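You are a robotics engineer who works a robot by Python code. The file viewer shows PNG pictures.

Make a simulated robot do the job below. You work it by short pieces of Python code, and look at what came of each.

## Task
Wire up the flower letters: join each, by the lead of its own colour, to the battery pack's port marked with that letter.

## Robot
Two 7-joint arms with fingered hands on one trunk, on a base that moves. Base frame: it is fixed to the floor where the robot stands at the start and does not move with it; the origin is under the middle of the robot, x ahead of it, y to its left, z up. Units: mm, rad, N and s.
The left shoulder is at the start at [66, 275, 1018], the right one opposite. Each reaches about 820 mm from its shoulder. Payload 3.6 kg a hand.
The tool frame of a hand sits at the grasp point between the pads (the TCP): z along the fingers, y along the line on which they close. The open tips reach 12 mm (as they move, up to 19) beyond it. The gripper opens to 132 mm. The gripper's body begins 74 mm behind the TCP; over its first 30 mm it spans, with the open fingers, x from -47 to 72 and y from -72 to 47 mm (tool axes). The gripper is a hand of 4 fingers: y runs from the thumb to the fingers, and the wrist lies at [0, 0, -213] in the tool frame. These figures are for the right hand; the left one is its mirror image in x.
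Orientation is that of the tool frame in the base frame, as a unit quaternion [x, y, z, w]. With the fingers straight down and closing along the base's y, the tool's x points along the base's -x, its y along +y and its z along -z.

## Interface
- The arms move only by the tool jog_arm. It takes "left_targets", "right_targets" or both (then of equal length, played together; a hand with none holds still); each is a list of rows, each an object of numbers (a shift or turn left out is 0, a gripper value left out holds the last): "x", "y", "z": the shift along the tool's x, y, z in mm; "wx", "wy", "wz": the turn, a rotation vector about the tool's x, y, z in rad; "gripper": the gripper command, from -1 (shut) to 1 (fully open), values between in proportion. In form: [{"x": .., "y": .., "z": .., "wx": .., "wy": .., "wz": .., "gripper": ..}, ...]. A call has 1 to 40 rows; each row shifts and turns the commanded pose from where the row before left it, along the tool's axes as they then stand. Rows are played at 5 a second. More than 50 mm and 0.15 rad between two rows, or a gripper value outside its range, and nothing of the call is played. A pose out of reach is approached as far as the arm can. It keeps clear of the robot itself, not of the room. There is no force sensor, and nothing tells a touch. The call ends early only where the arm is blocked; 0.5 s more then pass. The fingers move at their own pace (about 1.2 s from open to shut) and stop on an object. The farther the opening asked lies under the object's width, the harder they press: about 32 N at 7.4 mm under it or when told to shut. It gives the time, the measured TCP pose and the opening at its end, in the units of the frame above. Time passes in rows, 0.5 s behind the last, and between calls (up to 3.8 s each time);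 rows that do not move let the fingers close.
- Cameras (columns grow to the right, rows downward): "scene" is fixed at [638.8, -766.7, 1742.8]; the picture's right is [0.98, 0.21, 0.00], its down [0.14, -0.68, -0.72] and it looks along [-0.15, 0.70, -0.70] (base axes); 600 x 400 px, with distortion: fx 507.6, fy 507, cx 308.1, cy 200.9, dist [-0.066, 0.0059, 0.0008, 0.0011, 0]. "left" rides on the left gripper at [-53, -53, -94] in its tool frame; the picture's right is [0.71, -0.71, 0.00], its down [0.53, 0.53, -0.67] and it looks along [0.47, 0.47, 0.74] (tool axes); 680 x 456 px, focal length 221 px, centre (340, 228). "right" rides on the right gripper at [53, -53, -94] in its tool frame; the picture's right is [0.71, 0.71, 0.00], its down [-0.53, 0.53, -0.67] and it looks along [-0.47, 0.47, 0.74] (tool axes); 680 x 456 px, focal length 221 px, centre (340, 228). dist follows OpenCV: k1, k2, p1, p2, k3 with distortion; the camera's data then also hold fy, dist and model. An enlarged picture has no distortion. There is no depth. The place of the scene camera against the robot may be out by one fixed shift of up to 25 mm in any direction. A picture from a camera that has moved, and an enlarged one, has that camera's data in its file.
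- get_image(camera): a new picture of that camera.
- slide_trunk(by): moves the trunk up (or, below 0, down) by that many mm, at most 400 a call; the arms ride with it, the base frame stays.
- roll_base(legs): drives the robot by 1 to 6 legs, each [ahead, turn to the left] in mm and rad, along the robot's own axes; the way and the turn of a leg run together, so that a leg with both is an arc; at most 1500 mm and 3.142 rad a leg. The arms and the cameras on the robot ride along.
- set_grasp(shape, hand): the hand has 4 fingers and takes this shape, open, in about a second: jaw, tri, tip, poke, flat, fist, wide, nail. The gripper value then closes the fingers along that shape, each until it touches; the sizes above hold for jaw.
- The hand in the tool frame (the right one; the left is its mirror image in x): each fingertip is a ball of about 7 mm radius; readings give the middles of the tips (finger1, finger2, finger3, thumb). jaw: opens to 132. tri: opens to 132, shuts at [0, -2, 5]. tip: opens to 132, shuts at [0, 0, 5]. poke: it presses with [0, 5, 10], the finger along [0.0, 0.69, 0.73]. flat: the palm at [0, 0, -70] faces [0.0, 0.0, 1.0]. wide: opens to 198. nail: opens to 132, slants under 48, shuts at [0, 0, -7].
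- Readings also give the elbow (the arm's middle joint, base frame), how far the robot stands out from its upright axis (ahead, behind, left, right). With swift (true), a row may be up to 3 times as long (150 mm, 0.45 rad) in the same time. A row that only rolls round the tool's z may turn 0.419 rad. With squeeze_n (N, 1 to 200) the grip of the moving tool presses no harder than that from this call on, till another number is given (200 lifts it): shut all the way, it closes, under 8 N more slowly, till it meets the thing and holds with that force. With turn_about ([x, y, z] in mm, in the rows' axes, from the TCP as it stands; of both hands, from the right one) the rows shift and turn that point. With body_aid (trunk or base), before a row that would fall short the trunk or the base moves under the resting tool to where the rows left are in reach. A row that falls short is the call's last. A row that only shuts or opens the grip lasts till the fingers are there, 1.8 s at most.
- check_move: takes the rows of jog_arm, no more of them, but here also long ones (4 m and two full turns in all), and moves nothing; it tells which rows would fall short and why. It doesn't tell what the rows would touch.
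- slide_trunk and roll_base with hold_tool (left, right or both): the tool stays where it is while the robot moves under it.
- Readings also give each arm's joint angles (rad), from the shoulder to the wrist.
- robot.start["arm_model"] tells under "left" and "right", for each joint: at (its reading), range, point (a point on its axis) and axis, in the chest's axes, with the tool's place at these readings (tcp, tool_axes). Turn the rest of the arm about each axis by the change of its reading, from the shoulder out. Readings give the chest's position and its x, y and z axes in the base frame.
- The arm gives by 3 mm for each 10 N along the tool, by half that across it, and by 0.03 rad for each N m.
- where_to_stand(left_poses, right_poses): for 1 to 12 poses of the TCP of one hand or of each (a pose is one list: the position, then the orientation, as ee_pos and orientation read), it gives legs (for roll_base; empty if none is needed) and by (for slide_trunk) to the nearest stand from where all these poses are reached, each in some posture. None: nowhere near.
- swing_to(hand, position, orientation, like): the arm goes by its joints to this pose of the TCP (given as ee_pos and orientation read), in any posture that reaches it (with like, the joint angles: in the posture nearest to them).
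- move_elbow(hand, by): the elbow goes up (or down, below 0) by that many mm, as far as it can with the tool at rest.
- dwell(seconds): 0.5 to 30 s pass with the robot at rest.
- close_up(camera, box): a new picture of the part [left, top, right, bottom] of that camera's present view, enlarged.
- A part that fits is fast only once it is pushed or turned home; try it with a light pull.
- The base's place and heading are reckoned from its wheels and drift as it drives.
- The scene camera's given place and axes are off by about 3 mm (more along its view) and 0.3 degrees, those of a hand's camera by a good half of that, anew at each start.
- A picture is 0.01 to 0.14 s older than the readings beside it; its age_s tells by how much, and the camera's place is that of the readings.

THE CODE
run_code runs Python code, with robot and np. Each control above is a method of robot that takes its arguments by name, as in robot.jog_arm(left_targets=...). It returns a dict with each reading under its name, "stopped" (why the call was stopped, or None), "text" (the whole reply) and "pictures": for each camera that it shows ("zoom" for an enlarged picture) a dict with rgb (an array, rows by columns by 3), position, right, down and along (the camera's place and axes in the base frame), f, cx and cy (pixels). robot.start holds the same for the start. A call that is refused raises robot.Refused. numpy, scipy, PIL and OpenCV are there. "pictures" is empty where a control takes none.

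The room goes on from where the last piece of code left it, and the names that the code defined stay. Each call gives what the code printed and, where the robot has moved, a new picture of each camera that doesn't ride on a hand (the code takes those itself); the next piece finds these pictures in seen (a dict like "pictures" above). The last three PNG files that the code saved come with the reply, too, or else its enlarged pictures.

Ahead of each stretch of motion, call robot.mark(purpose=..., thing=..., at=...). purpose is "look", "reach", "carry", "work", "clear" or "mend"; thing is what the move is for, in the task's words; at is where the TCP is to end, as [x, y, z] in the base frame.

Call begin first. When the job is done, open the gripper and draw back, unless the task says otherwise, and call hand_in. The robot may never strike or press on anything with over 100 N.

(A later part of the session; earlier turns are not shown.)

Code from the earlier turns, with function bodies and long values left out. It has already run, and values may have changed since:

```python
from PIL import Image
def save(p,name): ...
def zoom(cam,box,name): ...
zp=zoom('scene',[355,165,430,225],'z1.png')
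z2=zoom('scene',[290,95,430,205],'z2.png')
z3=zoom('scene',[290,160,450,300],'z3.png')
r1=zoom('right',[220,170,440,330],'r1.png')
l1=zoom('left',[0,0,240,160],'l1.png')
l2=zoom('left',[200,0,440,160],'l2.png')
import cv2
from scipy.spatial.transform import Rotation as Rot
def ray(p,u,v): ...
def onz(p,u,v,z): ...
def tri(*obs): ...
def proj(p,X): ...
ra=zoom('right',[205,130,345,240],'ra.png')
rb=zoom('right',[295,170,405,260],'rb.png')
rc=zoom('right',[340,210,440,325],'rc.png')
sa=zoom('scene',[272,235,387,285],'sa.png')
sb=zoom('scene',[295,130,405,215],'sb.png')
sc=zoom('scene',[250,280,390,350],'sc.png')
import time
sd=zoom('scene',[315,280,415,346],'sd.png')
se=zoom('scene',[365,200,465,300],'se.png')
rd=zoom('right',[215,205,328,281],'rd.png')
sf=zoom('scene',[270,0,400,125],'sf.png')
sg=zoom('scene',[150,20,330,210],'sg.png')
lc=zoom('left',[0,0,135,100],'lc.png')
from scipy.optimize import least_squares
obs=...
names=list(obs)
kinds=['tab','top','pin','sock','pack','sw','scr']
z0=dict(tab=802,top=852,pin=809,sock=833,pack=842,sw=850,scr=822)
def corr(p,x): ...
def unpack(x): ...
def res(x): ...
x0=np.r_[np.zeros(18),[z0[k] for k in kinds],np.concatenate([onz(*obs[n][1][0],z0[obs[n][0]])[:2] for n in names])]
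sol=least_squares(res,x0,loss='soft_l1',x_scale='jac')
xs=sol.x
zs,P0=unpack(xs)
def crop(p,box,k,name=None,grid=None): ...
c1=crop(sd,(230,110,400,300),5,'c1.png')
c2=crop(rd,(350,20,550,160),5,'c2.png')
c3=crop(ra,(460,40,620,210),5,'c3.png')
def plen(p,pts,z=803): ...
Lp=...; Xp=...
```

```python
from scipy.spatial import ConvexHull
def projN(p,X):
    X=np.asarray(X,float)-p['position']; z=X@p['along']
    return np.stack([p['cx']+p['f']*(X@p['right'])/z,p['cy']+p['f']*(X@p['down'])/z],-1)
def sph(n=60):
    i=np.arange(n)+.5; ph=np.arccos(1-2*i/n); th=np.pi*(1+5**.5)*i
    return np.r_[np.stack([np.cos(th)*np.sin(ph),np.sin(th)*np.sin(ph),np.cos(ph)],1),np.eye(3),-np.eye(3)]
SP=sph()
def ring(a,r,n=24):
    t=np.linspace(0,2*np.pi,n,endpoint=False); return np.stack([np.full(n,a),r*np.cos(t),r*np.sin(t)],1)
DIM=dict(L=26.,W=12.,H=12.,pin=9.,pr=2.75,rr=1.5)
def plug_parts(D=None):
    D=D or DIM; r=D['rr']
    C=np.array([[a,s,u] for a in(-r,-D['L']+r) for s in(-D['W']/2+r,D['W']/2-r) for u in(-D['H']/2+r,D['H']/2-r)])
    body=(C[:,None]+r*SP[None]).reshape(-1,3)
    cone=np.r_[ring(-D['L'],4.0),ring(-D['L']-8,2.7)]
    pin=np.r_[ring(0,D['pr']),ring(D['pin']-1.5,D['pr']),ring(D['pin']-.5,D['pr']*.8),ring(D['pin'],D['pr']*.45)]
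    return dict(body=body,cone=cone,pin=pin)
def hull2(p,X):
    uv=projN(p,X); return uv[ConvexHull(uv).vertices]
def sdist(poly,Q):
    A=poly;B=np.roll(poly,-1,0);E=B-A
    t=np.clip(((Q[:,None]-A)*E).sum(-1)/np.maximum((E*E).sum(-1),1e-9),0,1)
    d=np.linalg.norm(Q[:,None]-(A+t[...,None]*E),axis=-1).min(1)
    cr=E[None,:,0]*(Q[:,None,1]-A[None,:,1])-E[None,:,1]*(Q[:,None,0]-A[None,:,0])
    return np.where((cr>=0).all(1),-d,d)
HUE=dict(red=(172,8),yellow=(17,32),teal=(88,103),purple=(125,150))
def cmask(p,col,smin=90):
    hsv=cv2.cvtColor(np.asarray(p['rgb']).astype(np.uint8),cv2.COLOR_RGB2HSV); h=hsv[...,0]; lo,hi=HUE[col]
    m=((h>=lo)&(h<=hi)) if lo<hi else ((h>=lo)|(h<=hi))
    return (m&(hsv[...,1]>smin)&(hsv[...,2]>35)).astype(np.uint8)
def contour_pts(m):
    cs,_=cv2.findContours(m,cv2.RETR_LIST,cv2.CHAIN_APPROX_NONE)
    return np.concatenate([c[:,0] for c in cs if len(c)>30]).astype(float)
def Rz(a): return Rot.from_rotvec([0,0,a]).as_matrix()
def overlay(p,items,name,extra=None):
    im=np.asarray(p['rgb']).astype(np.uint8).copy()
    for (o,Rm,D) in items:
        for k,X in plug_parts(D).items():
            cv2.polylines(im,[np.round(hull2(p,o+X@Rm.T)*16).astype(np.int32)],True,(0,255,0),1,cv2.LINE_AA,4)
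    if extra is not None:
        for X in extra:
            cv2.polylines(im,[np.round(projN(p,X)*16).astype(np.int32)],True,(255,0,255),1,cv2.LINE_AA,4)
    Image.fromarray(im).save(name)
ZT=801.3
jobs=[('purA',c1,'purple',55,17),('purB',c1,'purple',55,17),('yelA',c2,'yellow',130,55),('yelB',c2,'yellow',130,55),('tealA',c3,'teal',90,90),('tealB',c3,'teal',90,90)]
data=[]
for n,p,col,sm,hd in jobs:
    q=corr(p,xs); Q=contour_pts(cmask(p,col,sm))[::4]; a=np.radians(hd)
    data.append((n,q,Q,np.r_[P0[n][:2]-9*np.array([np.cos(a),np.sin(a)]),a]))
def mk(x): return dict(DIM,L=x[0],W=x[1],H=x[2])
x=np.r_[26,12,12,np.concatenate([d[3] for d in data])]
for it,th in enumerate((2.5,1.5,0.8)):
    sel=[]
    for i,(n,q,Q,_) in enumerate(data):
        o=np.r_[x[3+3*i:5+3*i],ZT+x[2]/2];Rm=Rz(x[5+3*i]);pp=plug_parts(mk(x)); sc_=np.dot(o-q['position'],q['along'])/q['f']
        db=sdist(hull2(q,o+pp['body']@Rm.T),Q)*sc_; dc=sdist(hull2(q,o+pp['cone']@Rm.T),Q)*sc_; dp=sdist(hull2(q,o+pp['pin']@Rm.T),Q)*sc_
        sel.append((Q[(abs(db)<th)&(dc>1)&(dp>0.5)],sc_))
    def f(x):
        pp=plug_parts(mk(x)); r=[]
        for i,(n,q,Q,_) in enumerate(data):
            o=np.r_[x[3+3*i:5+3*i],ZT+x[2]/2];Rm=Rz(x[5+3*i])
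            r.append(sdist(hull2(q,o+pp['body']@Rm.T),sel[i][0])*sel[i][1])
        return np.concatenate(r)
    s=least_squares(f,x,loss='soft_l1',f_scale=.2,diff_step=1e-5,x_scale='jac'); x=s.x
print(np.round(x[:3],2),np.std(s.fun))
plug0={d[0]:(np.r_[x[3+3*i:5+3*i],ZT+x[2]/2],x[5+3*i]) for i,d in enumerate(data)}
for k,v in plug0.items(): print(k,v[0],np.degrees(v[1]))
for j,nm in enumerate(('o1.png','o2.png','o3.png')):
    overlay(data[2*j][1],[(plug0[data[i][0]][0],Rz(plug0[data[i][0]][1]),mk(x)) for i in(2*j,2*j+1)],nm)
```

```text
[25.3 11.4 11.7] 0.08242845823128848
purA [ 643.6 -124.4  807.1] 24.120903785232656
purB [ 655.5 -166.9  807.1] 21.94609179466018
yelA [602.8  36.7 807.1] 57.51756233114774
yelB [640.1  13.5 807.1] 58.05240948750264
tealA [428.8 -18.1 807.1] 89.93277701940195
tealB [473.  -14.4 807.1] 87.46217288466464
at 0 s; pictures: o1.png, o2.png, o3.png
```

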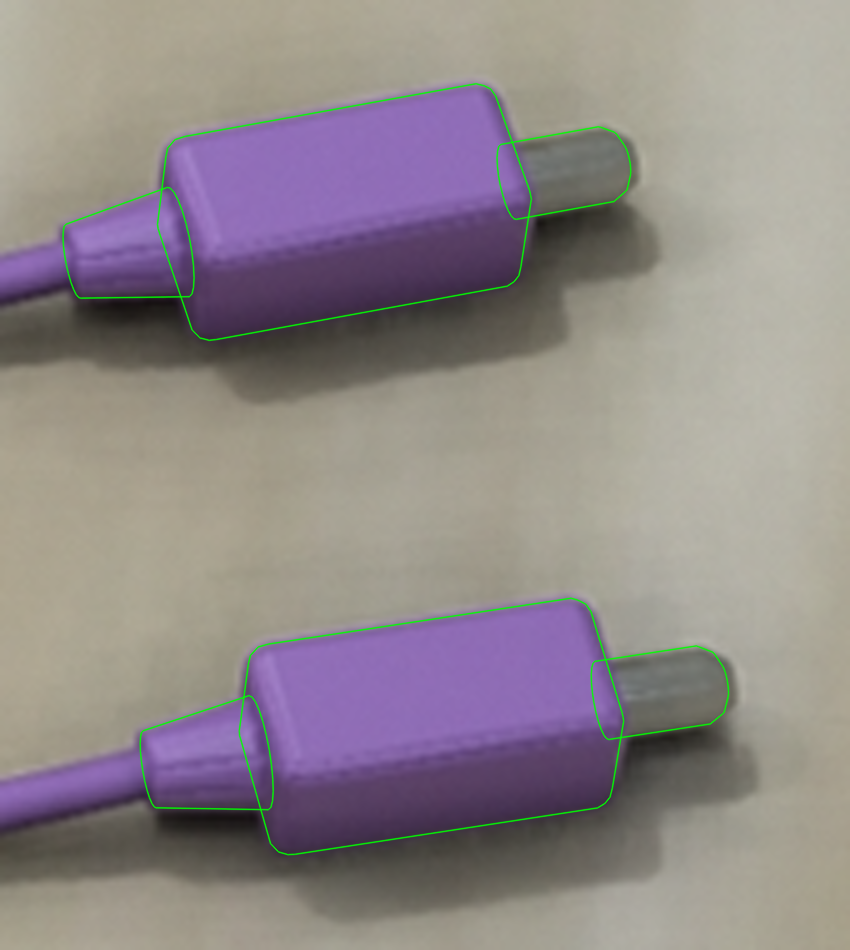

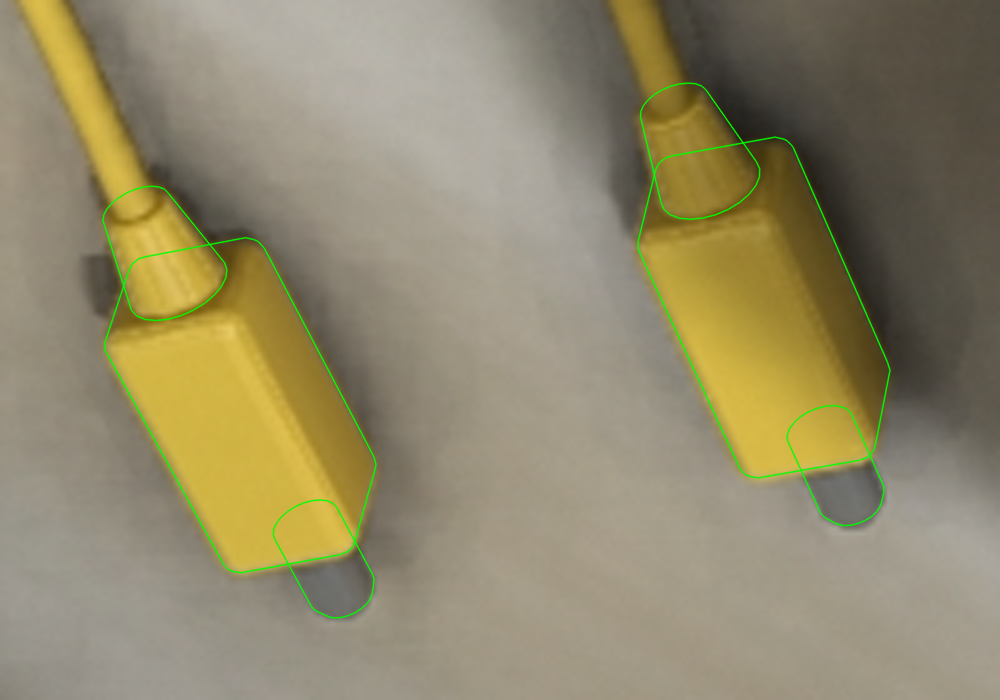

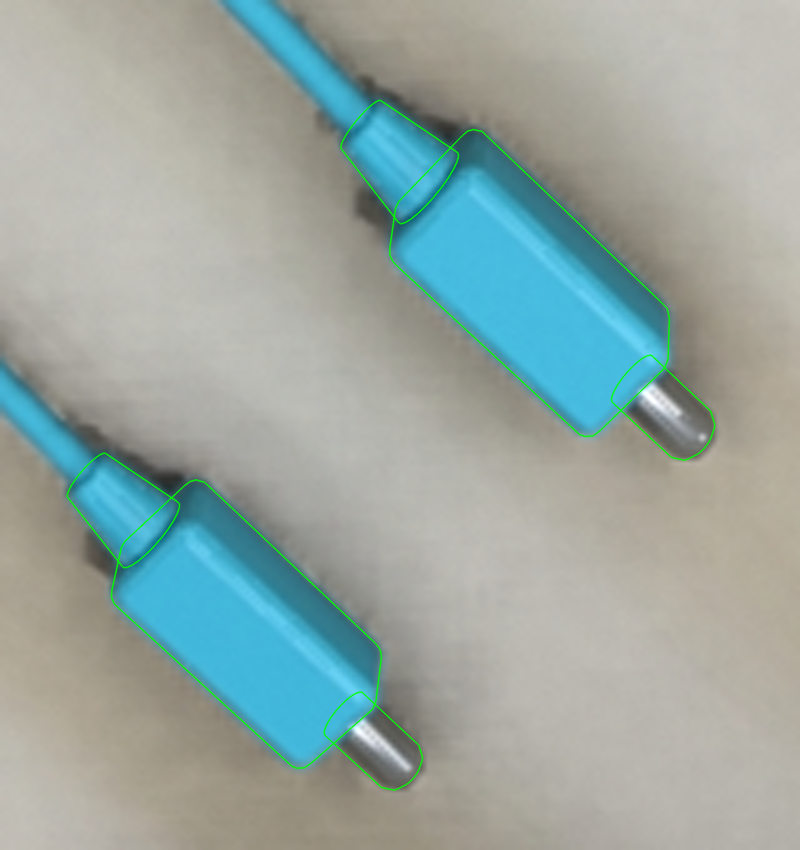

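```python
DIM.update(L=25.2,W=11.6,H=11.6,pin=9.5)
st=robot.start
def pose(st,h): return np.array(st[h+'_ee_pos'],float),Rot.from_quat(st[h+'_orientation']).as_matrix()
f1=zoom('left',[130,50,280,200],'f1.png'); f2=zoom('left',[220,235,460,345],'f2.png')
tp,tR=pose(st,'left')
def drawtips(p,st,h,name,r=7):
    tp,tR=pose(st,h); im=np.asarray(p['rgb']).astype(np.uint8).copy()
    for t in st[h+'_fingertips']:
        X=tp+tR@np.array(t)
        cv2.polylines(im,[np.round(hull2(p,X+r*SP)*16).astype(np.int32)],True,(0,255,0),1,cv2.LINE_AA,4)
    Image.fromarray(im).save(name)
drawtips(f1,st,'left','f1.png'); drawtips(f2,st,'left','f2.png')
f3=zoom('scene',[280,55,380,121],'f3.png'); f3['cam']='S'; drawtips(corr(f3,xs),st,'left','f3.png')
Xr,Lr=plen(sb,[(343,273),(350,240),(361,200),(364,160),(376,125),(377,103),(362,85),(338,77),(315,85),(297,107),(291,135),(291,170),(281,205),(274,235)]); print(Xr,Lr)
Xt1,Lt1=plen(sa,[(57,215),(45,255),(28,305),(12,345),(0,372)]); Xt2,Lt2=plen(sa,[(153,224),(138,270),(120,330),(106,394)])
Xt3,Lt3=plen(sc,[(133,0),(117,45),(98,95),(78,140),(62,195),(49,255),(55,277),(82,288),(115,279),(138,255),(150,215),(160,170),(180,115),(195,55),(213,0)])
print(Xt1,Xt3,Xt2,Lt1,Lt2,Lt3)
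Xy1,Ly1=plen(sa,[(422,170),(380,210),(320,260),(270,308),(210,352),(150,394)]); Xy2,Ly2=plen(sa,[(497,223),(440,280),(380,332),(355,356),(307,393)])
Xy3,Ly3=plen(sc,[(372,0),(325,42),(275,82),(232,110),(212,135),(211,160),(228,180),(260,187),(295,172),(325,145),(355,113),(400,80),(445,38),(484,0)])
print(Xy1,Xy3,Xy2,Ly1,Ly2,Ly3)
```

```text
[[567.9 245.9 803. ]
 [568.  275.6 803. ]
 [569.5 313.  803. ]
 [566.3 350.9 803. ]
 [569.2 386.5 803. ]
 [567.  408.6 803. ]
 [555.2 424.9 803. ]
 [539.1 429.8 803. ]
 [525.8 418.5 803. ]
 [517.9 393.8 803. ]
 [518.5 365.4 803. ]
 [523.7 331.9 803. ]
 [522.8 298.2 803. ]
 [523.  270.4 803. ]] 367.2649631942742
[[ 427.9  -49.8  803. ]
 [ 428.2  -73.   803. ]
 [ 427.8 -101.2  803. ]
 [ 426.4 -123.4  803. ]
 [ 425.  -138.1  803. ]] [[ 427.3  -67.3  803. ]
 [ 426.5  -98.6  803. ]
 [ 424.9 -132.2  803. ]
 [ 422.1 -161.6  803. ]
 [ 423.  -195.3  803. ]
 [ 426.  -230.   803. ]
 [ 432.3 -241.2  803. ]
 [ 446.8 -244.3  803. ]
 [ 461.3 -236.1  803. ]
 [ 469.  -220.7  803. ]
 [ 469.2 -197.3  803. ]
 [ 467.8 -170.4  803. ]
 [ 470.  -135.4  803. ]
 [ 468.9  -96.2  803. ]
 [ 470.1  -58.1  803. ]] [[ 471.4  -45.7  803. ]
 [ 470.5  -72.4  803. ]
 [ 470.2 -105.8  803. ]
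 [ 471.9 -139.5  803. ]] 88.37419347837165 93.85931029987987 387.3173735126691
[[ 585.1   11.   803. ]
 [ 570.   -16.2  803. ]
 [ 548.4  -49.9  803. ]
 [ 531.6  -80.5  803. ]
 [ 510.7 -108.9  803. ]
 [ 490.2 -135.6  803. ]] [[ 555.   -39.7  803. ]
 [ 535.1  -73.1  803. ]
 [ 514.1 -104.5  803. ]
 [ 495.8 -126.7  803. ]
 [ 489.  -144.1  803. ]
 [ 491.9 -159.1  803. ]
 [ 503.  -169.   803. ]
 [ 519.7 -169.6  803. ]
 [ 535.3 -157.1  803. ]
 [ 547.3 -137.8  803. ]
 [ 558.9 -115.   803. ]
 [ 578.5  -89.3  803. ]
 [ 597.7  -56.9  803. ]
 [ 614.8  -26.8  803. ]] [[ 622.6  -12.5  803. ]
 [ 602.1  -49.7  803. ]
 [ 580.7  -83.1  803. ]
 [ 572.1  -97.8  803. ]
 [ 555.3 -121.   803. ]] 174.93566922117236 127.82652495040206 343.8372512788897
at 0 s; pictures: f1.png, f2.png, f3.png
```

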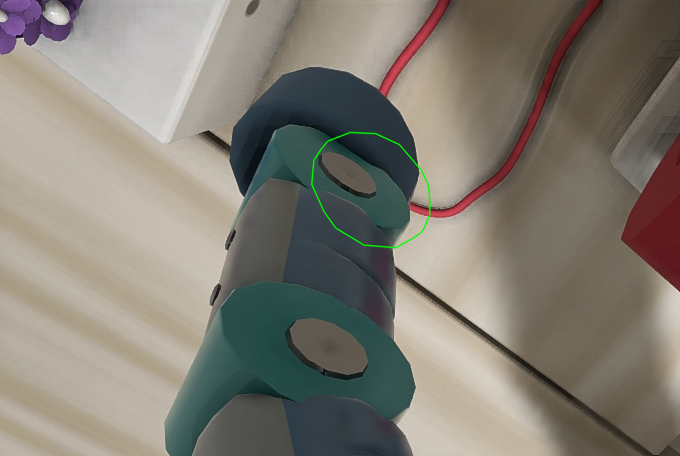

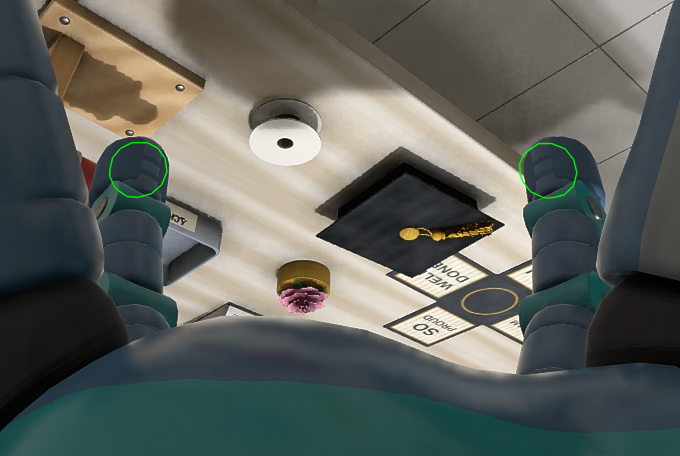

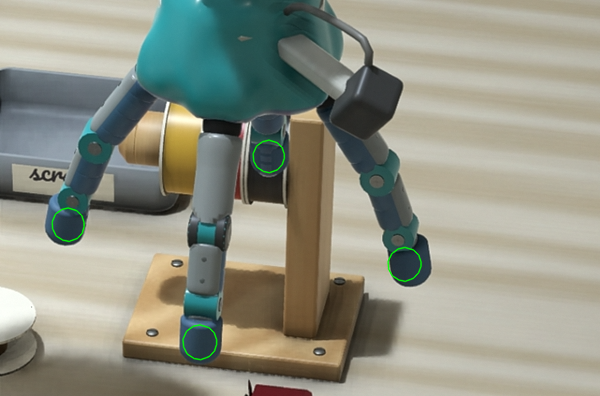

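```python
AM=robot.start['arm_model']
def rodr(a,t):
    K=np.array([[0,-a[2],a[1]],[a[2],0,-a[0]],[-a[1],a[0],0]]); return np.eye(3)+np.sin(t)*K+(1-np.cos(t))*K@K
ARM={}
for h in('left','right'):
    m=AM[h]; ax=np.array(m['axis']); ax/=np.linalg.norm(ax,axis=1)[:,None]
    ARM[h]=dict(at=np.array(m['at']),rg=np.array(m['range']),pt=np.array(m['point']),ax=ax,tcp=np.array(m['tcp']),R=Rot.from_matrix(np.array(m['tool_axes']).T).as_matrix())
def fk(h,q,ch):
    m=ARM[h]; Rm=ch[1].copy(); t=ch[0].copy(); pts=[];axs=[]
    for i in range(7):
        pts.append(t+Rm@m['pt'][i]); axs.append(Rm@m['ax'][i])
        Ri=rodr(m['ax'][i],q[i]-m['at'][i]); t=t+Rm@(m['pt'][i]-Ri@m['pt'][i]); Rm=Rm@Ri
    return t+Rm@m['tcp'],Rm@m['R'],np.array(pts),np.array(axs)
def chest_of(st): return np.array(st['chest position'],float),np.array(st['chest axes'],float).T
CH0=chest_of(robot.start)
for h in('left','right'):
    p,Rm,pts,_=fk(h,np.array(robot.start[h+'_joint angles']),CH0); print(h,p,robot.start[h+'_ee_pos']); print(pts)
def chest_at(x=0,y=0,hd=0,dz=0):
    return np.array([x,y,dz])+Rz(hd)@CH0[0],Rz(hd)@CH0[1]
def ik(h,p,Rm,ch,q0,it=80,qref=None):
    q=q0.copy(); rg=ARM[h]['rg']
    for k in range(it):
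        pp,RR,pts,axs=fk(h,q,ch)
        e=np.r_[(p-pp)/300,Rot.from_matrix(Rm@RR.T).as_rotvec()]
        if np.abs(e).max()<3e-4 and qref is None: break
        J=np.r_[np.cross(axs,pp-pts).T/300,axs.T]
        w=np.ones(7)
        for _ in range(3):
            Jw=J*w; dq=w*(Jw.T@np.linalg.solve(Jw@Jw.T+1e-3*np.eye(6),e))
            bad=((q>=rg[:,1]-1e-6)&(dq>0))|((q<=rg[:,0]+1e-6)&(dq<0))
            if not bad.any(): break
            w[bad]=0
        n=np.abs(dq).max()
        if n>.4: dq*=.4/n
        q=np.clip(q+dq,rg[:,0],rg[:,1])
    return q,np.abs(e).max()
ET={'right':np.array([1,-1,0])/2**.5,'left':np.array([-1,-1,0])/2**.5}
ZH=np.array([0,0,1.])
def plugR(a,u):
    a=np.array(a,float);a/=np.linalg.norm(a);u=np.array(u,float);u-=a*(u@a);u/=np.linalg.norm(u); return np.stack([a,np.cross(u,a),u],1)
def hd2(d): return np.array([np.cos(np.radians(d)),np.sin(np.radians(d)),0])
def handpose(h,o,Rp,th,back=19,up=3,rho=14,ztip=8):
    th=np.radians(th); a,u=Rp[:,0],Rp[:,2]
    z=np.cos(th)*a-np.sin(th)*u; e=np.sin(th)*a+np.cos(th)*u
    Rm=np.stack([e,np.cross(z,e),z],1)@np.stack([ET[h],np.cross(ZH,ET[h]),ZH],0)
    return o-back*a+up*u+rho*e-ztip*z,Rm
# letter heights
print(tri((corr(z2,xs),444,16),(corr(z2,xs),444,16))[0] if 0 else '')
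for nm,p,u,v,xx in(('D',z2,460,16,640),('G',z2,182,89,455),('R',z2,228,254,515),('A',se,355,49,727)):
    o,d=ray(corr(p,xs),u,v); print(nm,[o+d*(yy-o[1])/d[1] for yy in {'D':(400,430),'G':(275,300),'R':(90,120),'A':(-2,10)}[nm]])
S0=seen['scene'] if 'seen' in globals() and seen else robot.start['pictures']['scene']
S0=dict(S0,cam='S'); print({k:v for k,v in S0.items() if k!='rgb'})
for nm,(u,v) in dict(fr=(234,346),br=(434,383),fl=(305,134),bl=(440,149)).items(): print('table',nm,onz(corr(S0,xs),u,v,801))
for nm,(u,v) in dict(rail0=(429,343),rail1=(435,158)).items(): print(nm,onz(corr(S0,xs),u,v,829))
for nm,(u,v) in dict(base1=(96,355),base2=(232,388),base3=(252,325),leg=(272,385)).items(): print(nm,onz(corr(S0,xs),u,v,200),onz(corr(S0,xs),u,v,250))
for nm,(u,v) in dict(t1=(0,103),t2=(300,128),t3=(443,55)).items(): print(nm,onz(corr(S0,xs),u,v,750),onz(corr(S0,xs),u,v,800))
```

```text
left [ 438.3  306.  1048.7] [439.9, 306.2, 1047.9]
[[  43.2  214.7  997. ]
 [  65.4  275.4 1018.5]
 [ 119.   346.4 1047.4]
 [ 262.   493.1 1128.5]
 [ 330.9  446.9 1178.1]
 [ 438.2  306.  1261.7]
 [ 438.3  306.  1206.6]]
right [ 342.8  -84.9 1118.6] [344.6, -84.8, 1116.2]
[[  43.2 -214.4  997. ]
 [  63.5 -273.3 1024.3]
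 [ 139.8 -300.6 1071.1]
 [ 319.2 -338.4 1193.3]
 [ 343.1 -262.2 1247.9]
 [ 343.1  -85.1 1331.5]
 [ 343.1  -85.1 1276.5]]

D [array([ 653.1,  400. , 1002.7]), array([653.4, 430. , 983.9])]
G [array([468.1, 275. , 995.8]), array([464. , 300. , 978.1])]
R [array([ 531.4,   90. , 1007.2]), array([527.6, 120. , 981.8])]
A [array([734.6,  -2. , 992. ]), array([736.1,  10. , 980.4])]
{'position': array([ 638.8, -766.7, 1742.8]), 'right': array([1. , 0.2, 0. ]), 'down': array([ 0.1, -0.7, -0.7]), 'along': array([-0.1,  0.7, -0.7]), 'f': 507.6, 'cx': 308.1, 'cy': 200.9, 'fy': 507.0, 'dist': array([-0.1,  0. ,  0. ,  0. ,  0. ]), 'model': 'radial', 'age_s': 0.127, 'cam': 'S'}
table fr [ 381.7 -281.2  801. ]
table br [ 788.5 -277.2  801. ]
table fl [369.7 459.1 801. ]
table bl [779.3 472.8 801. ]
rail0 [ 770.6 -207.5  829. ]
rail1 [762.2 390.5 829. ]
base1 [-228.9 -100.6  200. ] [-200.6 -122.6  250. ]
base2 [ 254.7 -109.2  200. ] [ 267.3 -130.9  250. ]
base3 [251.3 127.5 200. ] [264.   98.2 250. ]
leg [376.4 -71.9 200. ] [385.  -94.8 250. ]
t1 [-768.   486.5  750. ] [-696.7  422.7  800. ]
t2 [331.8 555.  750. ] [347.4 487.7 800. ]
t3 [ 785.3 1168.5  750. ] [ 778.1 1070.2  800. ]
at 0 s; pictures: none, as the robot has not moved
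```

```python
def plinth(L):
    fr,fl=P0[L+'_tfr'],P0[L+'_tfl']; s=(fl-fr); s/=np.linalg.norm(s); a=np.array([s[1],-s[0],0]); return (fr+fl)/2,a,s
BOX={}
SOCK={}
for L in 'GRAD':
    c,a,s=plinth(L); Rm=np.stack([a,s,ZH],1)
    BOX[L+'p']=(np.r_[(c+35*a)[:2],827],Rm,np.array([35,60,26]))
    BOX[L+'l']=(np.r_[(c+36*a)[:2],927],Rm,np.array([18,50,75]))
    SOCK[L]=(P0[L+'_sock'].copy(),a); print(L,c,np.degrees(np.arctan2(a[1],a[0])))
row=P0['pG']-P0['pD']; row/=np.linalg.norm(row); pa=np.array([row[1],-row[0],0]); print('row',np.degrees(np.arctan2(row[1],row[0])))
pc=(P0['P_fr']+P0['P_bl'])/2
BOX['pack']=(np.r_[pc[:2],819.7],np.stack([pa,row,ZH],1),np.array([40,63,18.5]))
BOX['switch']=(np.r_[P0['switch'][:2],842],np.stack([pa,row,ZH],1),np.array([5,5,4]))
BOX['table']=(np.array([580,92,781.3]),np.eye(3),np.array([206,373,20]))
BOX['rail']=(np.array([768,92,815]),np.eye(3),np.array([10,310,15]))
BOX['wall']=(np.array([850,0,1000]),np.eye(3),np.array([50,2000,1000]))
BOX['table2']=(np.array([0,800,750]),np.eye(3),np.array([800,320,50]))
def boxd(X,b):
    d=np.abs((X-b[0])@b[1])-b[2]; return np.linalg.norm(np.maximum(d,0),axis=-1)+np.minimum(d.max(-1),0)
def hand_spheres(h,rc=21):
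    S=[];sx=1 if h=='right' else -1
    for d in([1,0],[0,1],[-1,0],[0,-1]):
        d=np.array(d,float)
        for r,z,rad in((rc,7,9),(rc,-3,9),(rc+1,-15,9.5),(rc*.75+9.3,-32,9.5),(rc*.5+18.5,-48,10.5),(rc*.25+27.7,-64,10),(35,-82,12)):
            S.append((*(d*r),z,rad,0))
    S+=[(0,0,-102,39,1),(0,0,-135,33,1),(0,0,-165,36,1),(0,0,-213,48,2),(sx*58,-58,-102,21,3),(sx*40,-40,-112,16,3)]
    return np.array(S)
PART=['finger','palm','wrist','camera','forearm','elbow','upper']
def body_pts(h,p,Rm,pts=None,rc=21):
    S=hand_spheres(h,rc); X=p+S[:,:3]@Rm.T; rad=S[:,3]; k=S[:,4]
    if pts is not None:
        t=np.linspace(0,1,8)[:,None]
        X=np.r_[X,pts[3]+(pts[5]-pts[3])*t,pts[3:4],pts[1]+(pts[3]-pts[1])*t]; rad=np.r_[rad,np.full(8,40),55,np.full(8,48)]; k=np.r_[k,np.full(8,4),5,np.full(8,6)]
    return X,rad,k.astype(int)
def clear(h,p,Rm,pts=None,rc=21,skipf=('table',),n=1):
    X,rad,k=body_pts(h,p,Rm,pts,rc); out=[]
    for nm,b in BOX.items():
        d=boxd(X,b)-rad
        if nm in skipf: d=np.where(k==0,1e3,d)
        i=d.argmin(); out.append((round(float(d[i]),1),nm,PART[k[i]]))
    out.sort(); return out[0] if n==1 else out[:n]
rng=np.random.default_rng(0)
def sols(h,p,Rm,ch,n=14):
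    out=[];rg=ARM[h]['rg']
    for i in range(n):
        q0=rg[:,0]+(rg[:,1]-rg[:,0])*(0.1+0.8*rng.random(7))
        q,e=ik(h,p,Rm,ch,q0,50)
        if e<2e-3: out.append(q)
    return out
def margin(h,q): rg=ARM[h]['rg']; return float(np.minimum(q-rg[:,0],rg[:,1]-q).min())
plug0['redB']=(np.array([568.4,203.3,807.1]),np.radians(-90)); plug0['redA']=(np.array([524,204.2,807.1]),np.radians(-89))
def pick(h,n,th,dy=0): o,a=plug0[n]; return (h,)+handpose(h,o,Rz(a+np.radians(dy)),th)
def port(h,L,lean,th=20): return (h,)+handpose(h,P0['p'+L],plugR([0,0,-1],hd2(lean)),th)
def sock(h,L,th,roll=0):
    o,a=SOCK[L]; return (h,)+handpose(h,o,plugR(a,ZH)@Rot.from_rotvec([np.radians(roll),0,0]).as_matrix(),th)
KP={'redB':pick('left','redB',20,-5),'portG':port('left','G',-110),'redA':pick('left','redA',30,5),'sockG':sock('left','G',30),
'yelB':pick('right','yelB',20),'portR':port('right','R',-110),'yelA':pick('right','yelA',30),'sockR':sock('right','R',30),
'tealB':pick('right','tealB',30),'sockA':sock('right','A',30,30),'tealA':pick('right','tealA',20),'portA':port('right','A',-110),
'purB':pick('right','purB',20),'portD':port('right','D',-110),'purA_L':pick('left','purA',30),'sockD':sock('left','D',30,-15)}
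for k,(h,p,Rm) in KP.items(): print(k,p,'wrist',p-213*Rm[:,2],clear(h,p,Rm,n=3))
def wts(keys):
    kw={}
    for k in keys:
        h,p,Rm=KP[k]; kw.setdefault(h+'_poses',[]).append([float(v) for v in np.r_[p,Rot.from_matrix(Rm).as_quat()]])
    r=robot.where_to_stand(**kw); return r['text']
for ks in(['redB','portG','redA'],['sockG'],['yelB','portR','yelA','sockR'],['tealB','sockA','tealA','portA'],['purB','portD'],['purA_L'],['sockD']): print(ks,wts(ks))
```

```text
G [419.  275.1 852.8] 1.3836195235970266
R [478.8  79.  852.8] -6.958505958560365
A [690.7  -2.6 852.8] 0.9693191195944466
D [605.6 389.2 852.8] -2.139912960671907
row 108.62304510458767
redB [570.3 224.9 826. ] wrist [587.7 424.3 898.8] [(-11.6, 'Dp', 'palm'), (-10.8, 'Dl', 'wrist'), (-5.0, 'pack', 'finger')]
portG [632.8 248.5 859.9] wrist [ 607.9  180.  1060.1] [(1.0, 'pack', 'finger'), (39.0, 'Rl', 'camera'), (45.1, 'switch', 'finger')]
redA [522.  223.  826.2] wrist [502.7 406.5 932.7] [(-11.6, 'Gp', 'finger'), (1.6, 'Gl', 'palm'), (36.9, 'table', 'palm')]
sockG [399.4 275.  856.1] wrist [215.  270.5 962.6] [(4.9, 'Gp', 'finger'), (15.1, 'Gl', 'finger'), (84.1, 'table', 'palm')]
yelB [628.6  -4.9 826. ] wrist [ 522.7 -174.7  898.9] [(20.6, 'table', 'palm'), (34.3, 'Ap', 'finger'), (52.6, 'Rp', 'finger')]
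portR [642.4 220.3 859.9] wrist [ 617.5  151.8 1060.1] [(1.0, 'pack', 'finger'), (24.5, 'switch', 'finger'), (45.1, 'Rl', 'camera')]
yelA [592.6  20.8 826.3] wrist [ 493.6 -134.8  932.8] [(11.1, 'Rp', 'finger'), (25.2, 'Rl', 'finger'), (37.0, 'table', 'palm')]
sockR [459.3  81.8 856.1] wrist [276.2 104.1 962.6] [(4.9, 'Rp', 'finger'), (15.2, 'Rl', 'finger'), (66.8, 'table', 'palm')]
tealB [472.1 -33.3 826.3] wrist [ 464.  -217.6  932.8] [(28.7, 'Rp', 'finger'), (37.0, 'table', 'palm'), (41.4, 'Rl', 'finger')]
sockA [671.8 -12.3 853.6] wrist [488.3 -68.7 945.8] [(-3.3, 'Ap', 'finger'), (14.6, 'Al', 'finger'), (40.8, 'Rp', 'palm')]
tealA [428.8 -39.9 826. ] wrist [ 428.6 -240.   898.9] [(20.6, 'table', 'palm'), (46.2, 'Rp', 'finger'), (65.1, 'Rl', 'finger')]
portA [652.  191.8 859.9] wrist [ 627.1  123.3 1060.1] [(1.0, 'pack', 'finger'), (9.9, 'switch', 'finger'), (58.0, 'Rl', 'wrist')]
purB [ 635.4 -175.   826. ] wrist [ 449.7 -249.8  898.9] [(20.6, 'table', 'palm'), (97.5, 'rail', 'finger'), (98.2, 'Ap', 'finger')]
portD [661.6 163.1 859.9] wrist [ 636.7   94.6 1060.1] [(1.0, 'pack', 'finger'), (12.9, 'switch', 'finger'), (55.1, 'Al', 'wrist')]
purA_L [ 626.3 -132.1  826.3] wrist [ 458.  -207.5  932.8] [(37.0, 'table', 'palm'), (68.7, 'Ap', 'finger'), (90.4, 'Al', 'finger')]
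sockD [586.1 395.9 855.5] wrist [402.8 430.3 958.3] [(0.9, 'Dp', 'finger'), (15.3, 'Dl', 'finger'), (41.5, 'Gp', 'finger')]
['redB', 'portG', 'redA'] legs: [[75.0, 0.0]]
by: 0.0
['sockG'] legs: []
by: 200.0
['yelB', 'portR', 'yelA', 'sockR'] legs: [[0.0, 0.785], [106.1, 0.0], [0.0, -0.262]]
by: 0.0
['tealB', 'sockA', 'tealA', 'portA'] legs: [[0.0, 0.785], [212.1, 0.0], [0.0, -0.785]]
by: 0.0
['purB', 'portD'] legs: [[0.0, 0.785], [212.1, 0.0], [0.0, -0.785]]
by: 0.0
['purA_L'] legs: [[0.0, -1.107], [167.7, 0.0], [0.0, 1.107]]
by: 0.0
['sockD'] legs: []
by: 0.0
at 0 s; pictures: scene
```

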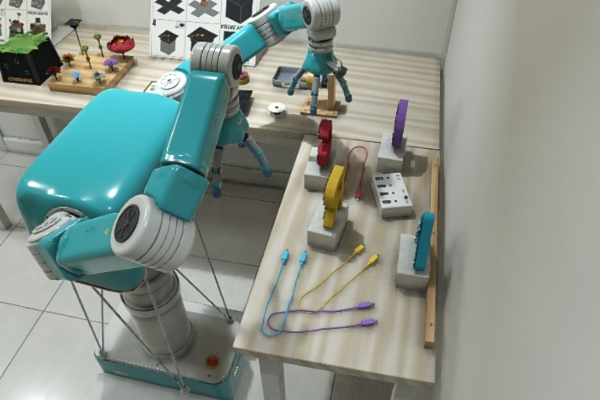

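```python
KP['redB']=pick('left','redB',20,7); KP['redA']=pick('left','redA',30,-7)
for k in('redB','redA'): h,p,Rm=KP[k]; print(k,clear(h,p,Rm,rc=26,n=4))
def selfd(h,pts,p,Rm,ch):
    X,rad,k=body_pts(h,p,Rm,pts); m=k<6
    b=(ch[0]+ch[1]@np.array([-20,0,-70]),ch[1],np.array([130,190,190]))
    return float((boxd(X[m],b)-rad[m]).min())
def best(key,ch,n=10):
    h,p,Rm=KP[key] if isinstance(key,str) else key
    b=None
    for q in sols(h,p,Rm,ch,n):
        pts=fk(h,q,ch)[2]; X,rad,k=body_pts(h,p,Rm,pts); m=k>=4
        c=min((boxd(X[m],bb)-rad[m]).min() for bb in BOX.values()); sdd=selfd(h,pts,p,Rm,ch)
        s=min(margin(h,q)*100,c,sdd)
        if b is None or s>b[0]: b=(s,q,pts[3],c,sdd)
    return b
t0=time.time()
stands=[(0,0,0,0),(0,0,0,150),(100,0,0,0),(100,0,0,100),(100,0,0,200),(100,15,20,0),(100,15,20,100),(100,15,20,200),(-100,0,0,100),(100,-15,-20,100)]
print(' '*22,' '.join(f'{k:>6}' for k in KP))
for s_ in stands:
    ch=chest_at(s_[0],s_[1],np.radians(s_[2]),s_[3]); r=[best(k,ch,6) for k in KP]
    print(f'{str(s_):22}',' '.join(f'{b[0]:6.0f}' if b else '     -' for b in r))
print(time.time()-t0)
```

```text
redB [(5.7, 'pack', 'finger'), (11.8, 'Dp', 'palm'), (20.6, 'table', 'palm'), (27.6, 'Gp', 'palm')]
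redA [(7.6, 'Gp', 'finger'), (22.7, 'Gl', 'finger'), (31.0, 'Dl', 'wrist'), (31.7, 'pack', 'finger')]
                         redB  portG   redA  sockG   yelB  portR   yelA  sockR  tealB  sockA  tealA  portA   purB  portD purA_L  sockD
(0, 0, 0, 0)               40     38      9      -     27      -     82      9     68      7      8      -     57      -      -     52
(0, 0, 0, 150)             40     67     39      6     58      -     71     27     91     55     58      -     57      -      -     70
(100, 0, 0, 0)             11     28     39      -     29      -     48     -3     30     55     20      -      7      2     12     25
(100, 0, 0, 100)           40     52     39      -     48      -     63      0     43     17     38      -     32     22      -     33
(100, 0, 0, 200)           40     67     39      3     57      -     72      6     70     -1     57      -     57      -      -     54
(100, 15, 20, 0)            2      9     39      -      4     41     12    -13      -      0      -     65      4     63      -     37
(100, 15, 20, 100)         40     24      1      -     39     42     25    -26     12    -27     14     29     17     52      -     59
(100, 15, 20, 200)          2     51     24     17     57     62     36     20     42     55     45     30     48     63      -      5
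(-100, 0, 0, 100)           -      -      -     19      -      -     27     35     83     55     57      -     30      -      -     49
(100, -15, -20, 100)       20      5     39      -     53      -     47    -42     83     34     35      -     57      -      8     19
21.247488498687744
at 0 s; pictures: none, as the robot has not moved
```

```python
from scipy.interpolate import PchipInterpolator, CubicSpline
from scipy.spatial.transform import RotationSpline, Slerp
CUR=dict(robot.start)
def upd(r):
    for k,v in r.items():
        if k not in('pictures',): CUR[k]=v
    return r
def gv(gap): return float(np.clip(2*gap/132-1,-1,1))
def ang(A,B): return float(np.linalg.norm(Rot.from_matrix(A.T@B).as_rotvec()))
def path(wps,vmax=40,wmax=0.13,n=None,ease=True):
    # wps: list of (p,R); smooth, non-overshooting curve through them
    Pp=np.array([w[0] for w in wps],float); Rs=[w[1] for w in wps]
    d=np.array([max(np.linalg.norm(Pp[i+1]-Pp[i])/vmax,ang(Rs[i],Rs[i+1])/wmax,1e-3) for i in range(len(wps)-1)])
    t=np.r_[0,np.cumsum(d)]
    fp=PchipInterpolator(t,Pp); Q=Rot.from_matrix(np.array(Rs)).as_quat()
    for i in range(1,len(Q)):
        if Q[i]@Q[i-1]<0: Q[i]*=-1
    fq=PchipInterpolator(t,Q)
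    tt=np.linspace(0,t[-1],600); pp=fp(tt); rr=Rot.from_quat(fq(tt))
    ds=np.maximum(np.linalg.norm(np.diff(pp,axis=0),axis=1)/vmax,(rr[:-1].inv()*rr[1:]).magnitude()/wmax); s=np.r_[0,np.cumsum(ds+1e-9)]
    if n is None: n=int(np.ceil(s[-1]))+(2 if ease and s[-1]>1.5 else 0)
    n=max(n,1); w=np.ones(n)
    if ease and n>=4: w[0]=.4;w[-1]=.25;w[-2]=.6;w[1]=.8 if n>4 else 1
    ss=np.cumsum(w)/w.sum()*s[-1]; tk=np.interp(ss,s,tt)
    return [(fp(a),Rot.from_quat(fq(a)).as_matrix()) for a in tk]
def to_rows(start,poses,grip=None):
    rows=[];p,Rm=start
    for i,(q,S) in enumerate(poses):
        d=Rm.T@(q-p); w=Rot.from_matrix(Rm.T@S).as_rotvec()
        r=dict(x=float(d[0]),y=float(d[1]),z=float(d[2]),wx=float(w[0]),wy=float(w[1]),wz=float(w[2]))
        if grip is not None:
            g=grip[i] if hasattr(grip,'__len__') else grip
            if g is not None: r['gripper']=float(g)
        rows.append(r);p,Rm=q,S
    return rows
def sim(h,poses,q=None,ch=None,rc=21,verbose=True,every=1):
    q=np.array(CUR[h+'_joint angles'],float) if q is None else q; ch=ch or chest_of(CUR); worst=(1e9,)
    for i,(p,Rm) in enumerate(poses):
        q,e=ik(h,p,Rm,ch,q); pts=fk(h,q,ch)[2]; c=clear(h,p,Rm,pts,rc if np.isscalar(rc) else rc[i]); worst=min(worst,c)
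        if verbose and (i%every==0 or i==len(poses)-1): print(i,p,'err %.3f mar %.2f self %.0f'%(e,margin(h,q),selfd(h,pts,p,Rm,ch)),'elb',pts[3].round(),c,np.round(q,2).tolist())
    return q,worst
def up(hp,dz,d=(0,0,0)): return (hp[-2]+np.array([0,0,dz])+np.array(d,float),hp[-1])
def hR(h,hdg,pitch): return handpose(h,np.zeros(3),Rz(np.radians(hdg)),pitch)[1]
ch=chest_at(0.6,0.2,0,180)
s0=(pose(CUR,'left')[0]+[0,0,180],pose(CUR,'left')[1])
W=[s0,(np.array([545,245,1030.]),hR('left',-75,45)),(np.array([563,226,915.]),hR('left',-83,24)),up(KP['redB'],30)]
ps=path(W); q,w=sim('left',ps,ch=ch,rc=26)
W=[KP['redB'][1:],up(KP['redB'],60),(np.array([600,232,935.]),hR('left',-92,60)),up(KP['portG'],55),up(KP['portG'],20)]
ps=path(W); q,w=sim('left',ps,q=q,ch=ch)
```

```text
0 [ 447.2  302.6 1220.6] err 0.000 mar 0.04 self 265 elb [ 263.  495. 1303.] (201.9, 'Gl', 'finger') [1.79, 1.29, -0.99, 1.67, -1.19, 1.97, -0.7]
1 [ 461.4  295.6 1204.7] err 0.000 mar 0.14 self 268 elb [ 263.  501. 1292.] (184.5, 'Gl', 'finger') [1.73, 1.3, -0.97, 1.69, -1.21, 1.87, -0.78]
2 [ 478.4  286.8 1182.4] err 0.000 mar 0.28 self 272 elb [ 261.  508. 1277.] (160.8, 'Gl', 'finger') [1.64, 1.31, -0.95, 1.71, -1.23, 1.73, -0.89]
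3 [ 494.3  278.3 1157.6] err 0.000 mar 0.42 self 278 elb [ 258.  516. 1259.] (134.4, 'Gl', 'finger') [1.55, 1.32, -0.92, 1.73, -1.24, 1.59, -1.0]
4 [ 509.   269.9 1130.3] err 0.000 mar 0.56 self 287 elb [ 255.  522. 1240.] (106.2, 'Gl', 'finger') [1.44, 1.32, -0.9, 1.73, -1.24, 1.45, -1.12]
5 [ 522.3  261.8 1100.6] err 0.000 mar 0.70 self 297 elb [ 253.  527. 1218.] (78.6, 'Gl', 'finger') [1.33, 1.31, -0.88, 1.72, -1.22, 1.31, -1.25]
6 [ 534.   253.8 1068.6] err 0.000 mar 0.82 self 303 elb [ 252.  530. 1192.] (54.8, 'Gl', 'finger') [1.21, 1.28, -0.86, 1.68, -1.18, 1.19, -1.41]
7 [ 543.9  245.9 1034.3] err 0.000 mar 0.89 self 303 elb [ 252.  528. 1161.] (43.4, 'Gl', 'finger') [1.1, 1.23, -0.83, 1.63, -1.12, 1.09, -1.59]
8 [ 551.4  238.6 1000.9] err 0.000 mar 0.96 self 298 elb [ 253.  522. 1128.] (36.0, 'Gl', 'finger') [0.99, 1.15, -0.79, 1.54, -1.04, 1.04, -1.79]
9 [557.1 232.  967.8] err 0.000 mar 0.95 self 288 elb [ 255.  509. 1092.] (34.5, 'Gl', 'palm') [0.91, 1.05, -0.75, 1.41, -0.95, 1.06, -2.0]
10 [561.8 226.9 929.5] err 0.000 mar 0.78 self 272 elb [ 259.  488. 1057.] (35.6, 'Dl', 'palm') [0.85, 0.93, -0.71, 1.24, -0.87, 1.11, -2.22]
11 [564.6 225.3 889.8] err 0.000 mar 0.62 self 256 elb [ 262.  466. 1031.] (31.9, 'pack', 'finger') [0.82, 0.82, -0.69, 1.08, -0.84, 1.17, -2.38]
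12 [565.6 224.9 865.9] err 0.000 mar 0.53 self 245 elb [ 265.  453. 1019.] (15.4, 'pack', 'finger') [0.81, 0.76, -0.69, 0.97, -0.82, 1.2, -2.47]
13 [565.8 224.9 856. ] err 0.000 mar 0.50 self 241 elb [ 266.  447. 1014.] (8.5, 'pack', 'finger') [0.81, 0.74, -0.69, 0.93, -0.82, 1.21, -2.5]
0 [565.8 224.9 841.1] err 0.000 mar 0.46 self 236 elb [ 269.  438. 1009.] (8.2, 'pack', 'finger') [0.81, 0.71, -0.69, 0.86, -0.82, 1.23, -2.55]
1 [565.8 224.9 871.2] err 0.000 mar 0.55 self 247 elb [ 264.  455. 1020.] (23.2, 'pack', 'finger') [0.81, 0.77, -0.68, 0.99, -0.82, 1.2, -2.46]
2 [568.7 225.4 903.7] err 0.000 mar 0.67 self 260 elb [ 267.  469. 1041.] (27.5, 'Dl', 'palm') [0.85, 0.84, -0.71, 1.1, -0.85, 1.17, -2.34]
3 [574.6 226.4 915.8] err 0.000 mar 0.76 self 266 elb [ 279.  471. 1064.] (20.9, 'Dl', 'palm') [0.93, 0.88, -0.77, 1.13, -0.93, 1.18, -2.24]
4 [580.6 227.6 923.4] err 0.000 mar 0.81 self 269 elb [ 291.  468. 1084.] (15.1, 'Dl', 'palm') [1.02, 0.9, -0.84, 1.13, -1.0, 1.2, -2.16]
5 [586.5 228.7 928.8] err 0.000 mar 0.77 self 268 elb [ 304.  462. 1102.] (12.6, 'Dl', 'palm') [1.1, 0.9, -0.9, 1.12, -1.08, 1.24, -2.1]
6 [592.3 230.  932.6] err 0.000 mar 0.73 self 266 elb [ 316.  451. 1118.] (15.1, 'Dl', 'palm') [1.18, 0.89, -0.97, 1.1, -1.15, 1.28, -2.06]
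7 [598.1 231.4 934.8] err 0.000 mar 0.68 self 262 elb [ 328.  439. 1132.] (21.1, 'Dl', 'palm') [1.26, 0.86, -1.03, 1.07, -1.23, 1.32, -2.03]
8 [603.3 233.2 934.9] err 0.000 mar 0.65 self 257 elb [ 337.  427. 1143.] (29.0, 'Dl', 'palm') [1.32, 0.84, -1.08, 1.05, -1.3, 1.36, -2.01]
9 [608.1 235.1 934.5] err 0.000 mar 0.62 self 252 elb [ 345.  414. 1153.] (37.8, 'Dl', 'palm') [1.37, 0.81, -1.14, 1.03, -1.38, 1.39, -2.0]
10 [612.6 237.2 933.7] err 0.000 mar 0.59 self 248 elb [ 352.  402. 1161.] (46.7, 'Dl', 'palm') [1.42, 0.78, -1.19, 1.02, -1.45, 1.41, -2.0]
11 [616.9 239.4 932.6] err 0.000 mar 0.57 self 243 elb [ 357.  389. 1168.] (55.4, 'Dl', 'palm') [1.46, 0.75, -1.25, 1.02, -1.52, 1.43, -1.99]
12 [621.1 241.7 931.1] err 0.000 mar 0.55 self 238 elb [ 362.  377. 1173.] (57.5, 'Rl', 'camera') [1.49, 0.71, -1.3, 1.01, -1.59, 1.45, -1.98]
13 [625.2 243.9 928.8] err 0.000 mar 0.54 self 233 elb [ 367.  364. 1176.] (48.6, 'Rl', 'camera') [1.52, 0.68, -1.36, 1.01, -1.67, 1.47, -1.97]
14 [629.2 246.3 925.2] err 0.000 mar 0.52 self 228 elb [ 370.  351. 1178.] (42.2, 'Rl', 'camera') [1.55, 0.64, -1.42, 1.0, -1.74, 1.48, -1.97]
15 [632.8 248.5 912. ] err 0.000 mar 0.53 self 223 elb [ 373.  338. 1172.] (39.0, 'Rl', 'camera') [1.55, 0.59, -1.48, 0.98, -1.81, 1.48, -1.96]
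16 [632.8 248.5 889.3] err 0.000 mar 0.56 self 222 elb [ 372.  333. 1159.] (30.5, 'pack', 'finger') [1.52, 0.57, -1.49, 0.95, -1.83, 1.44, -1.96]
17 [632.8 248.5 879.9] err 0.000 mar 0.58 self 221 elb [ 372.  331. 1154.] (21.0, 'pack', 'finger') [1.5, 0.55, -1.49, 0.93, -1.83, 1.43, -1.96]
at 0 s; pictures: none, as the robot has not moved
```

```python
def back(hp,d,a): return (hp[-2]-d*np.asarray(a),hp[-1])
for dz,bx in((140,0),(200,0),(260,0),(140,-120)):
    ch=chest_at(0.6,0.2,0,dz)
    s0=(pose(CUR,'left')[0]+[0,0,dz],pose(CUR,'left')[1])
    ps=path([s0,(np.array([545,245,1030.]),hR('left',-75,45)),(np.array([563,226,915.]),hR('left',-83,24)),up(KP['redB'],30),KP['redA'][1:]]); q,w=sim('left',ps,ch=ch,rc=26,every=100)
    ch=chest_at(bx,0.2,0,dz)
    W=[KP['redA'][1:],up(KP['redA'],55,(10,10,0)),(np.array([525,360,900.]),hR('left',-85,30)),(np.array([430,385,890.]),hR('left',-60,30)),(np.array([370,330,870.]),hR('left',-25,30)),back(KP['sockG'],25,SOCK['G'][1]),KP['sockG'][1:]]
    ps=path(W); q,w=sim('left',ps,q=q,ch=ch,every=4); print(dz,w)
h,p,Rm=KP['redB']
r=robot.check_move(left_targets=to_rows(pose(CUR,'left'),path([pose(CUR,'left'),(np.array([545,245,1030.]),hR('left',-75,45)),(np.array([563,226,915.]),hR('left',-83,24)),up(KP['redB'],30)])))
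print(r)
```

```text
0 [ 446.9  302.8 1184.1] err 0.000 mar 0.03 self 265 elb [ 264.  494. 1265.] (165.4, 'Gl', 'finger') [1.8, 1.29, -0.99, 1.67, -1.18, 1.97, -0.7]
16 [526.  223.  826.2] err 0.000 mar 0.58 self 257 elb [270. 465. 999.] (7.6, 'Gp', 'finger') [0.86, 0.83, -0.78, 1.09, -0.94, 1.31, -2.43]
0 [529.2 223.7 841.8] err 0.000 mar 0.60 self 260 elb [ 271.  467. 1007.] (14.1, 'Gp', 'finger') [0.88, 0.85, -0.78, 1.11, -0.93, 1.31, -2.4]
4 [529.  340.1 899. ] err 0.000 mar 0.59 self 293 elb [ 237.  520. 1045.] (31.1, 'Gp', 'finger') [0.83, 1.08, -0.67, 1.1, -0.82, 1.42, -2.39]
8 [428.6 385.  889.7] err 0.000 mar 0.68 self 339 elb [  72.  594. 1107.] (33.4, 'Gl', 'finger') [0.03, 1.51, -0.32, 1.82, -0.54, 0.68, -2.32]
12 [371.8 339.6 872.8] err 0.000 mar 0.14 self 211 elb [  29.  596. 1131.] (32.0, 'Gp', 'finger') [-0.35, 1.58, -0.27, 2.37, -0.41, -0.27, -2.32]
16 [372.7 277.9 856.9] err 0.034 mar 0.00 self 67 elb [ -5. 483. 901.] (26.0, 'Gp', 'finger') [-0.15, 0.74, -0.49, 2.51, -0.31, -1.12, -3.0]
18 [399.4 275.  856.1] err 0.000 mar 0.00 self 80 elb [ 27. 479. 894.] (4.9, 'Gp', 'finger') [-0.04, 0.72, -0.5, 2.5, -0.26, -1.23, -3.0]
140 (4.9, 'Gp', 'finger')
0 [ 446.9  302.8 1239.3] err 0.000 mar 0.04 self 265 elb [ 263.  495. 1323.] (220.7, 'Gl', 'finger') [1.79, 1.29, -0.99, 1.68, -1.19, 1.96, -0.69]
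16 [526.  223.  826.2] err 0.000 mar 0.41 self 237 elb [ 277.  435. 1037.] (7.6, 'Gp', 'finger') [0.85, 0.72, -0.82, 0.87, -0.95, 1.33, -2.59]
0 [529.2 223.7 841.8] err 0.000 mar 0.44 self 242 elb [ 277.  441. 1044.] (14.1, 'Gp', 'finger') [0.87, 0.74, -0.81, 0.9, -0.94, 1.33, -2.56]
4 [529.  340.1 899. ] err 0.000 mar 0.47 self 279 elb [ 245.  501. 1079.] (31.1, 'Gp', 'finger') [0.81, 0.98, -0.71, 0.95, -0.84, 1.42, -2.53]
8 [428.6 385.  889.7] err 0.000 mar 0.62 self 339 elb [  76.  585. 1119.] (33.4, 'Gl', 'finger') [0.08, 1.36, -0.42, 1.71, -0.63, 0.69, -2.39]
12 [371.8 339.6 872.8] err 0.000 mar 0.28 self 214 elb [  27.  590. 1135.] (32.0, 'Gp', 'finger') [-0.2, 1.42, -0.51, 2.23, -0.58, -0.24, -2.32]
16 [372.7 277.9 856.9] err 0.000 mar 0.12 self 71 elb [  44.  527. 1001.] (26.0, 'Gp', 'finger') [0.01, 0.96, -0.82, 2.39, -0.51, -1.14, -2.57]
18 [399.4 275.  856.1] err 0.000 mar 0.18 self 85 elb [ 65. 517. 989.] (4.9, 'Gp', 'finger') [0.09, 0.92, -0.81, 2.34, -0.45, -1.16, -2.6]
200 (4.9, 'Gp', 'finger')
0 [ 447.1  302.7 1294.6] err 0.000 mar 0.05 self 264 elb [ 263.  497. 1381.] (275.9, 'Gl', 'finger') [1.78, 1.29, -0.99, 1.69, -1.19, 1.95, -0.69]
16 [526.  223.  826.2] err 0.010 mar 0.00 self 199 elb [ 328.  335. 1108.] (7.6, 'Gp', 'finger') [1.03, 0.37, -0.21, 0.03, -1.58, 1.55, -3.0]
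0 [529.2 223.7 841.8] err 0.010 mar 0.00 self 200 elb [ 330.  334. 1113.] (12.8, 'Gl', 'forearm') [1.05, 0.38, -0.32, 0.03, -1.46, 1.57, -3.0]
4 [529.  340.1 899. ] err 0.031 mar 0.00 self 223 elb [ 311.  392. 1111.] (31.1, 'Gp', 'finger') [1.07, 0.62, -1.8, 0.03, 0.07, 1.7, -2.99]
8 [428.6 385.  889.7] err 0.180 mar 0.00 self 228 elb [ 246.  440. 1067.] (33.4, 'Gl', 'finger') [0.8, 0.72, -1.74, 0.03, 0.37, 1.64, -2.99]
12 [371.8 339.6 872.8] err 0.403 mar 0.00 self 216 elb [ 206.  446. 1039.] (-32.4, 'table2', 'forearm') [0.55, 0.56, 0.6, 0.03, -1.55, 1.46, -3.0]
16 [372.7 277.9 856.9] err 0.591 mar 0.00 self 77 elb [193. 391. 999.] (-19.0, 'table2', 'forearm') [0.52, 0.33, 0.96, 0.03, -1.56, 1.1, -3.0]
18 [399.4 275.  856.1] err 0.575 mar 0.00 self 91 elb [ 212.  380. 1006.] (1.6, 'table2', 'forearm') [0.58, 0.3, 0.97, 0.03, -1.56, 0.98, -3.0]
260 (-73.3, 'table2', 'forearm')
0 [ 446.9  302.8 1184.1] err 0.000 mar 0.03 self 265 elb [ 264.  494. 1265.] (165.4, 'Gl', 'finger') [1.8, 1.29, -0.99, 1.67, -1.18, 1.97, -0.7]
16 [526.  223.  826.2] err 0.000 mar 0.58 self 257 elb [270. 465. 999.] (7.6, 'Gp', 'finger') [0.86, 0.83, -0.78, 1.09, -0.94, 1.31, -2.43]
0 [529.2 223.7 841.8] err 0.143 mar 0.39 self 230 elb [ 224.  374. 1045.] (14.1, 'Gp', 'finger') [1.2, 0.6, -0.94, 0.43, -0.83, 1.51, -2.61]
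4 [529.  340.1 899. ] err 0.122 mar 0.40 self 257 elb [ 210.  430. 1083.] (31.1, 'Gp', 'finger') [1.25, 0.83, -1.14, 0.43, -0.57, 1.57, -2.6]
8 [428.6 385.  889.7] err 0.000 mar 0.62 self 323 elb [  67.  564. 1104.] (33.4, 'Gl', 'finger') [0.81, 1.38, -1.03, 1.4, -0.39, 0.77, -2.38]
12 [371.8 339.6 872.8] err 0.000 mar 0.43 self 274 elb [  17.  584. 1130.] (32.0, 'Gp', 'finger') [0.63, 1.56, -1.08, 2.09, -0.25, -0.22, -2.28]
16 [372.7 277.9 856.9] err 0.000 mar 0.24 self 164 elb [  87.  538. 1041.] (26.0, 'Gp', 'finger') [0.75, 1.17, -1.19, 2.27, -0.1, -1.21, -2.31]
18 [399.4 275.  856.1] err 0.000 mar 0.33 self 185 elb [ 102.  527. 1036.] (4.9, 'Gp', 'finger') [0.8, 1.12, -1.18, 2.18, -0.05, -1.21, -2.32]
140 (4.9, 'Gp', 'finger')
{'stopped': None, 'text': 'every row is in reach\nleft fingertips at the last pose, as now bent (base frame): [[619.0, 209.0, 904.0], [615.0, 244.0, 807.0], [513.0, 231.0, 806.0], [517.0, 196.0, 904.0]]', 'every row is in reach': '', 'left fingertips at the last pose, as now bent (base frame)': [[619.0, 209.0, 904.0], [615.0, 244.0, 807.0], [513.0, 231.0, 806.0], [517.0, 196.0, 904.0]], 'pictures': {}}
at 0 s; pictures: scene
```

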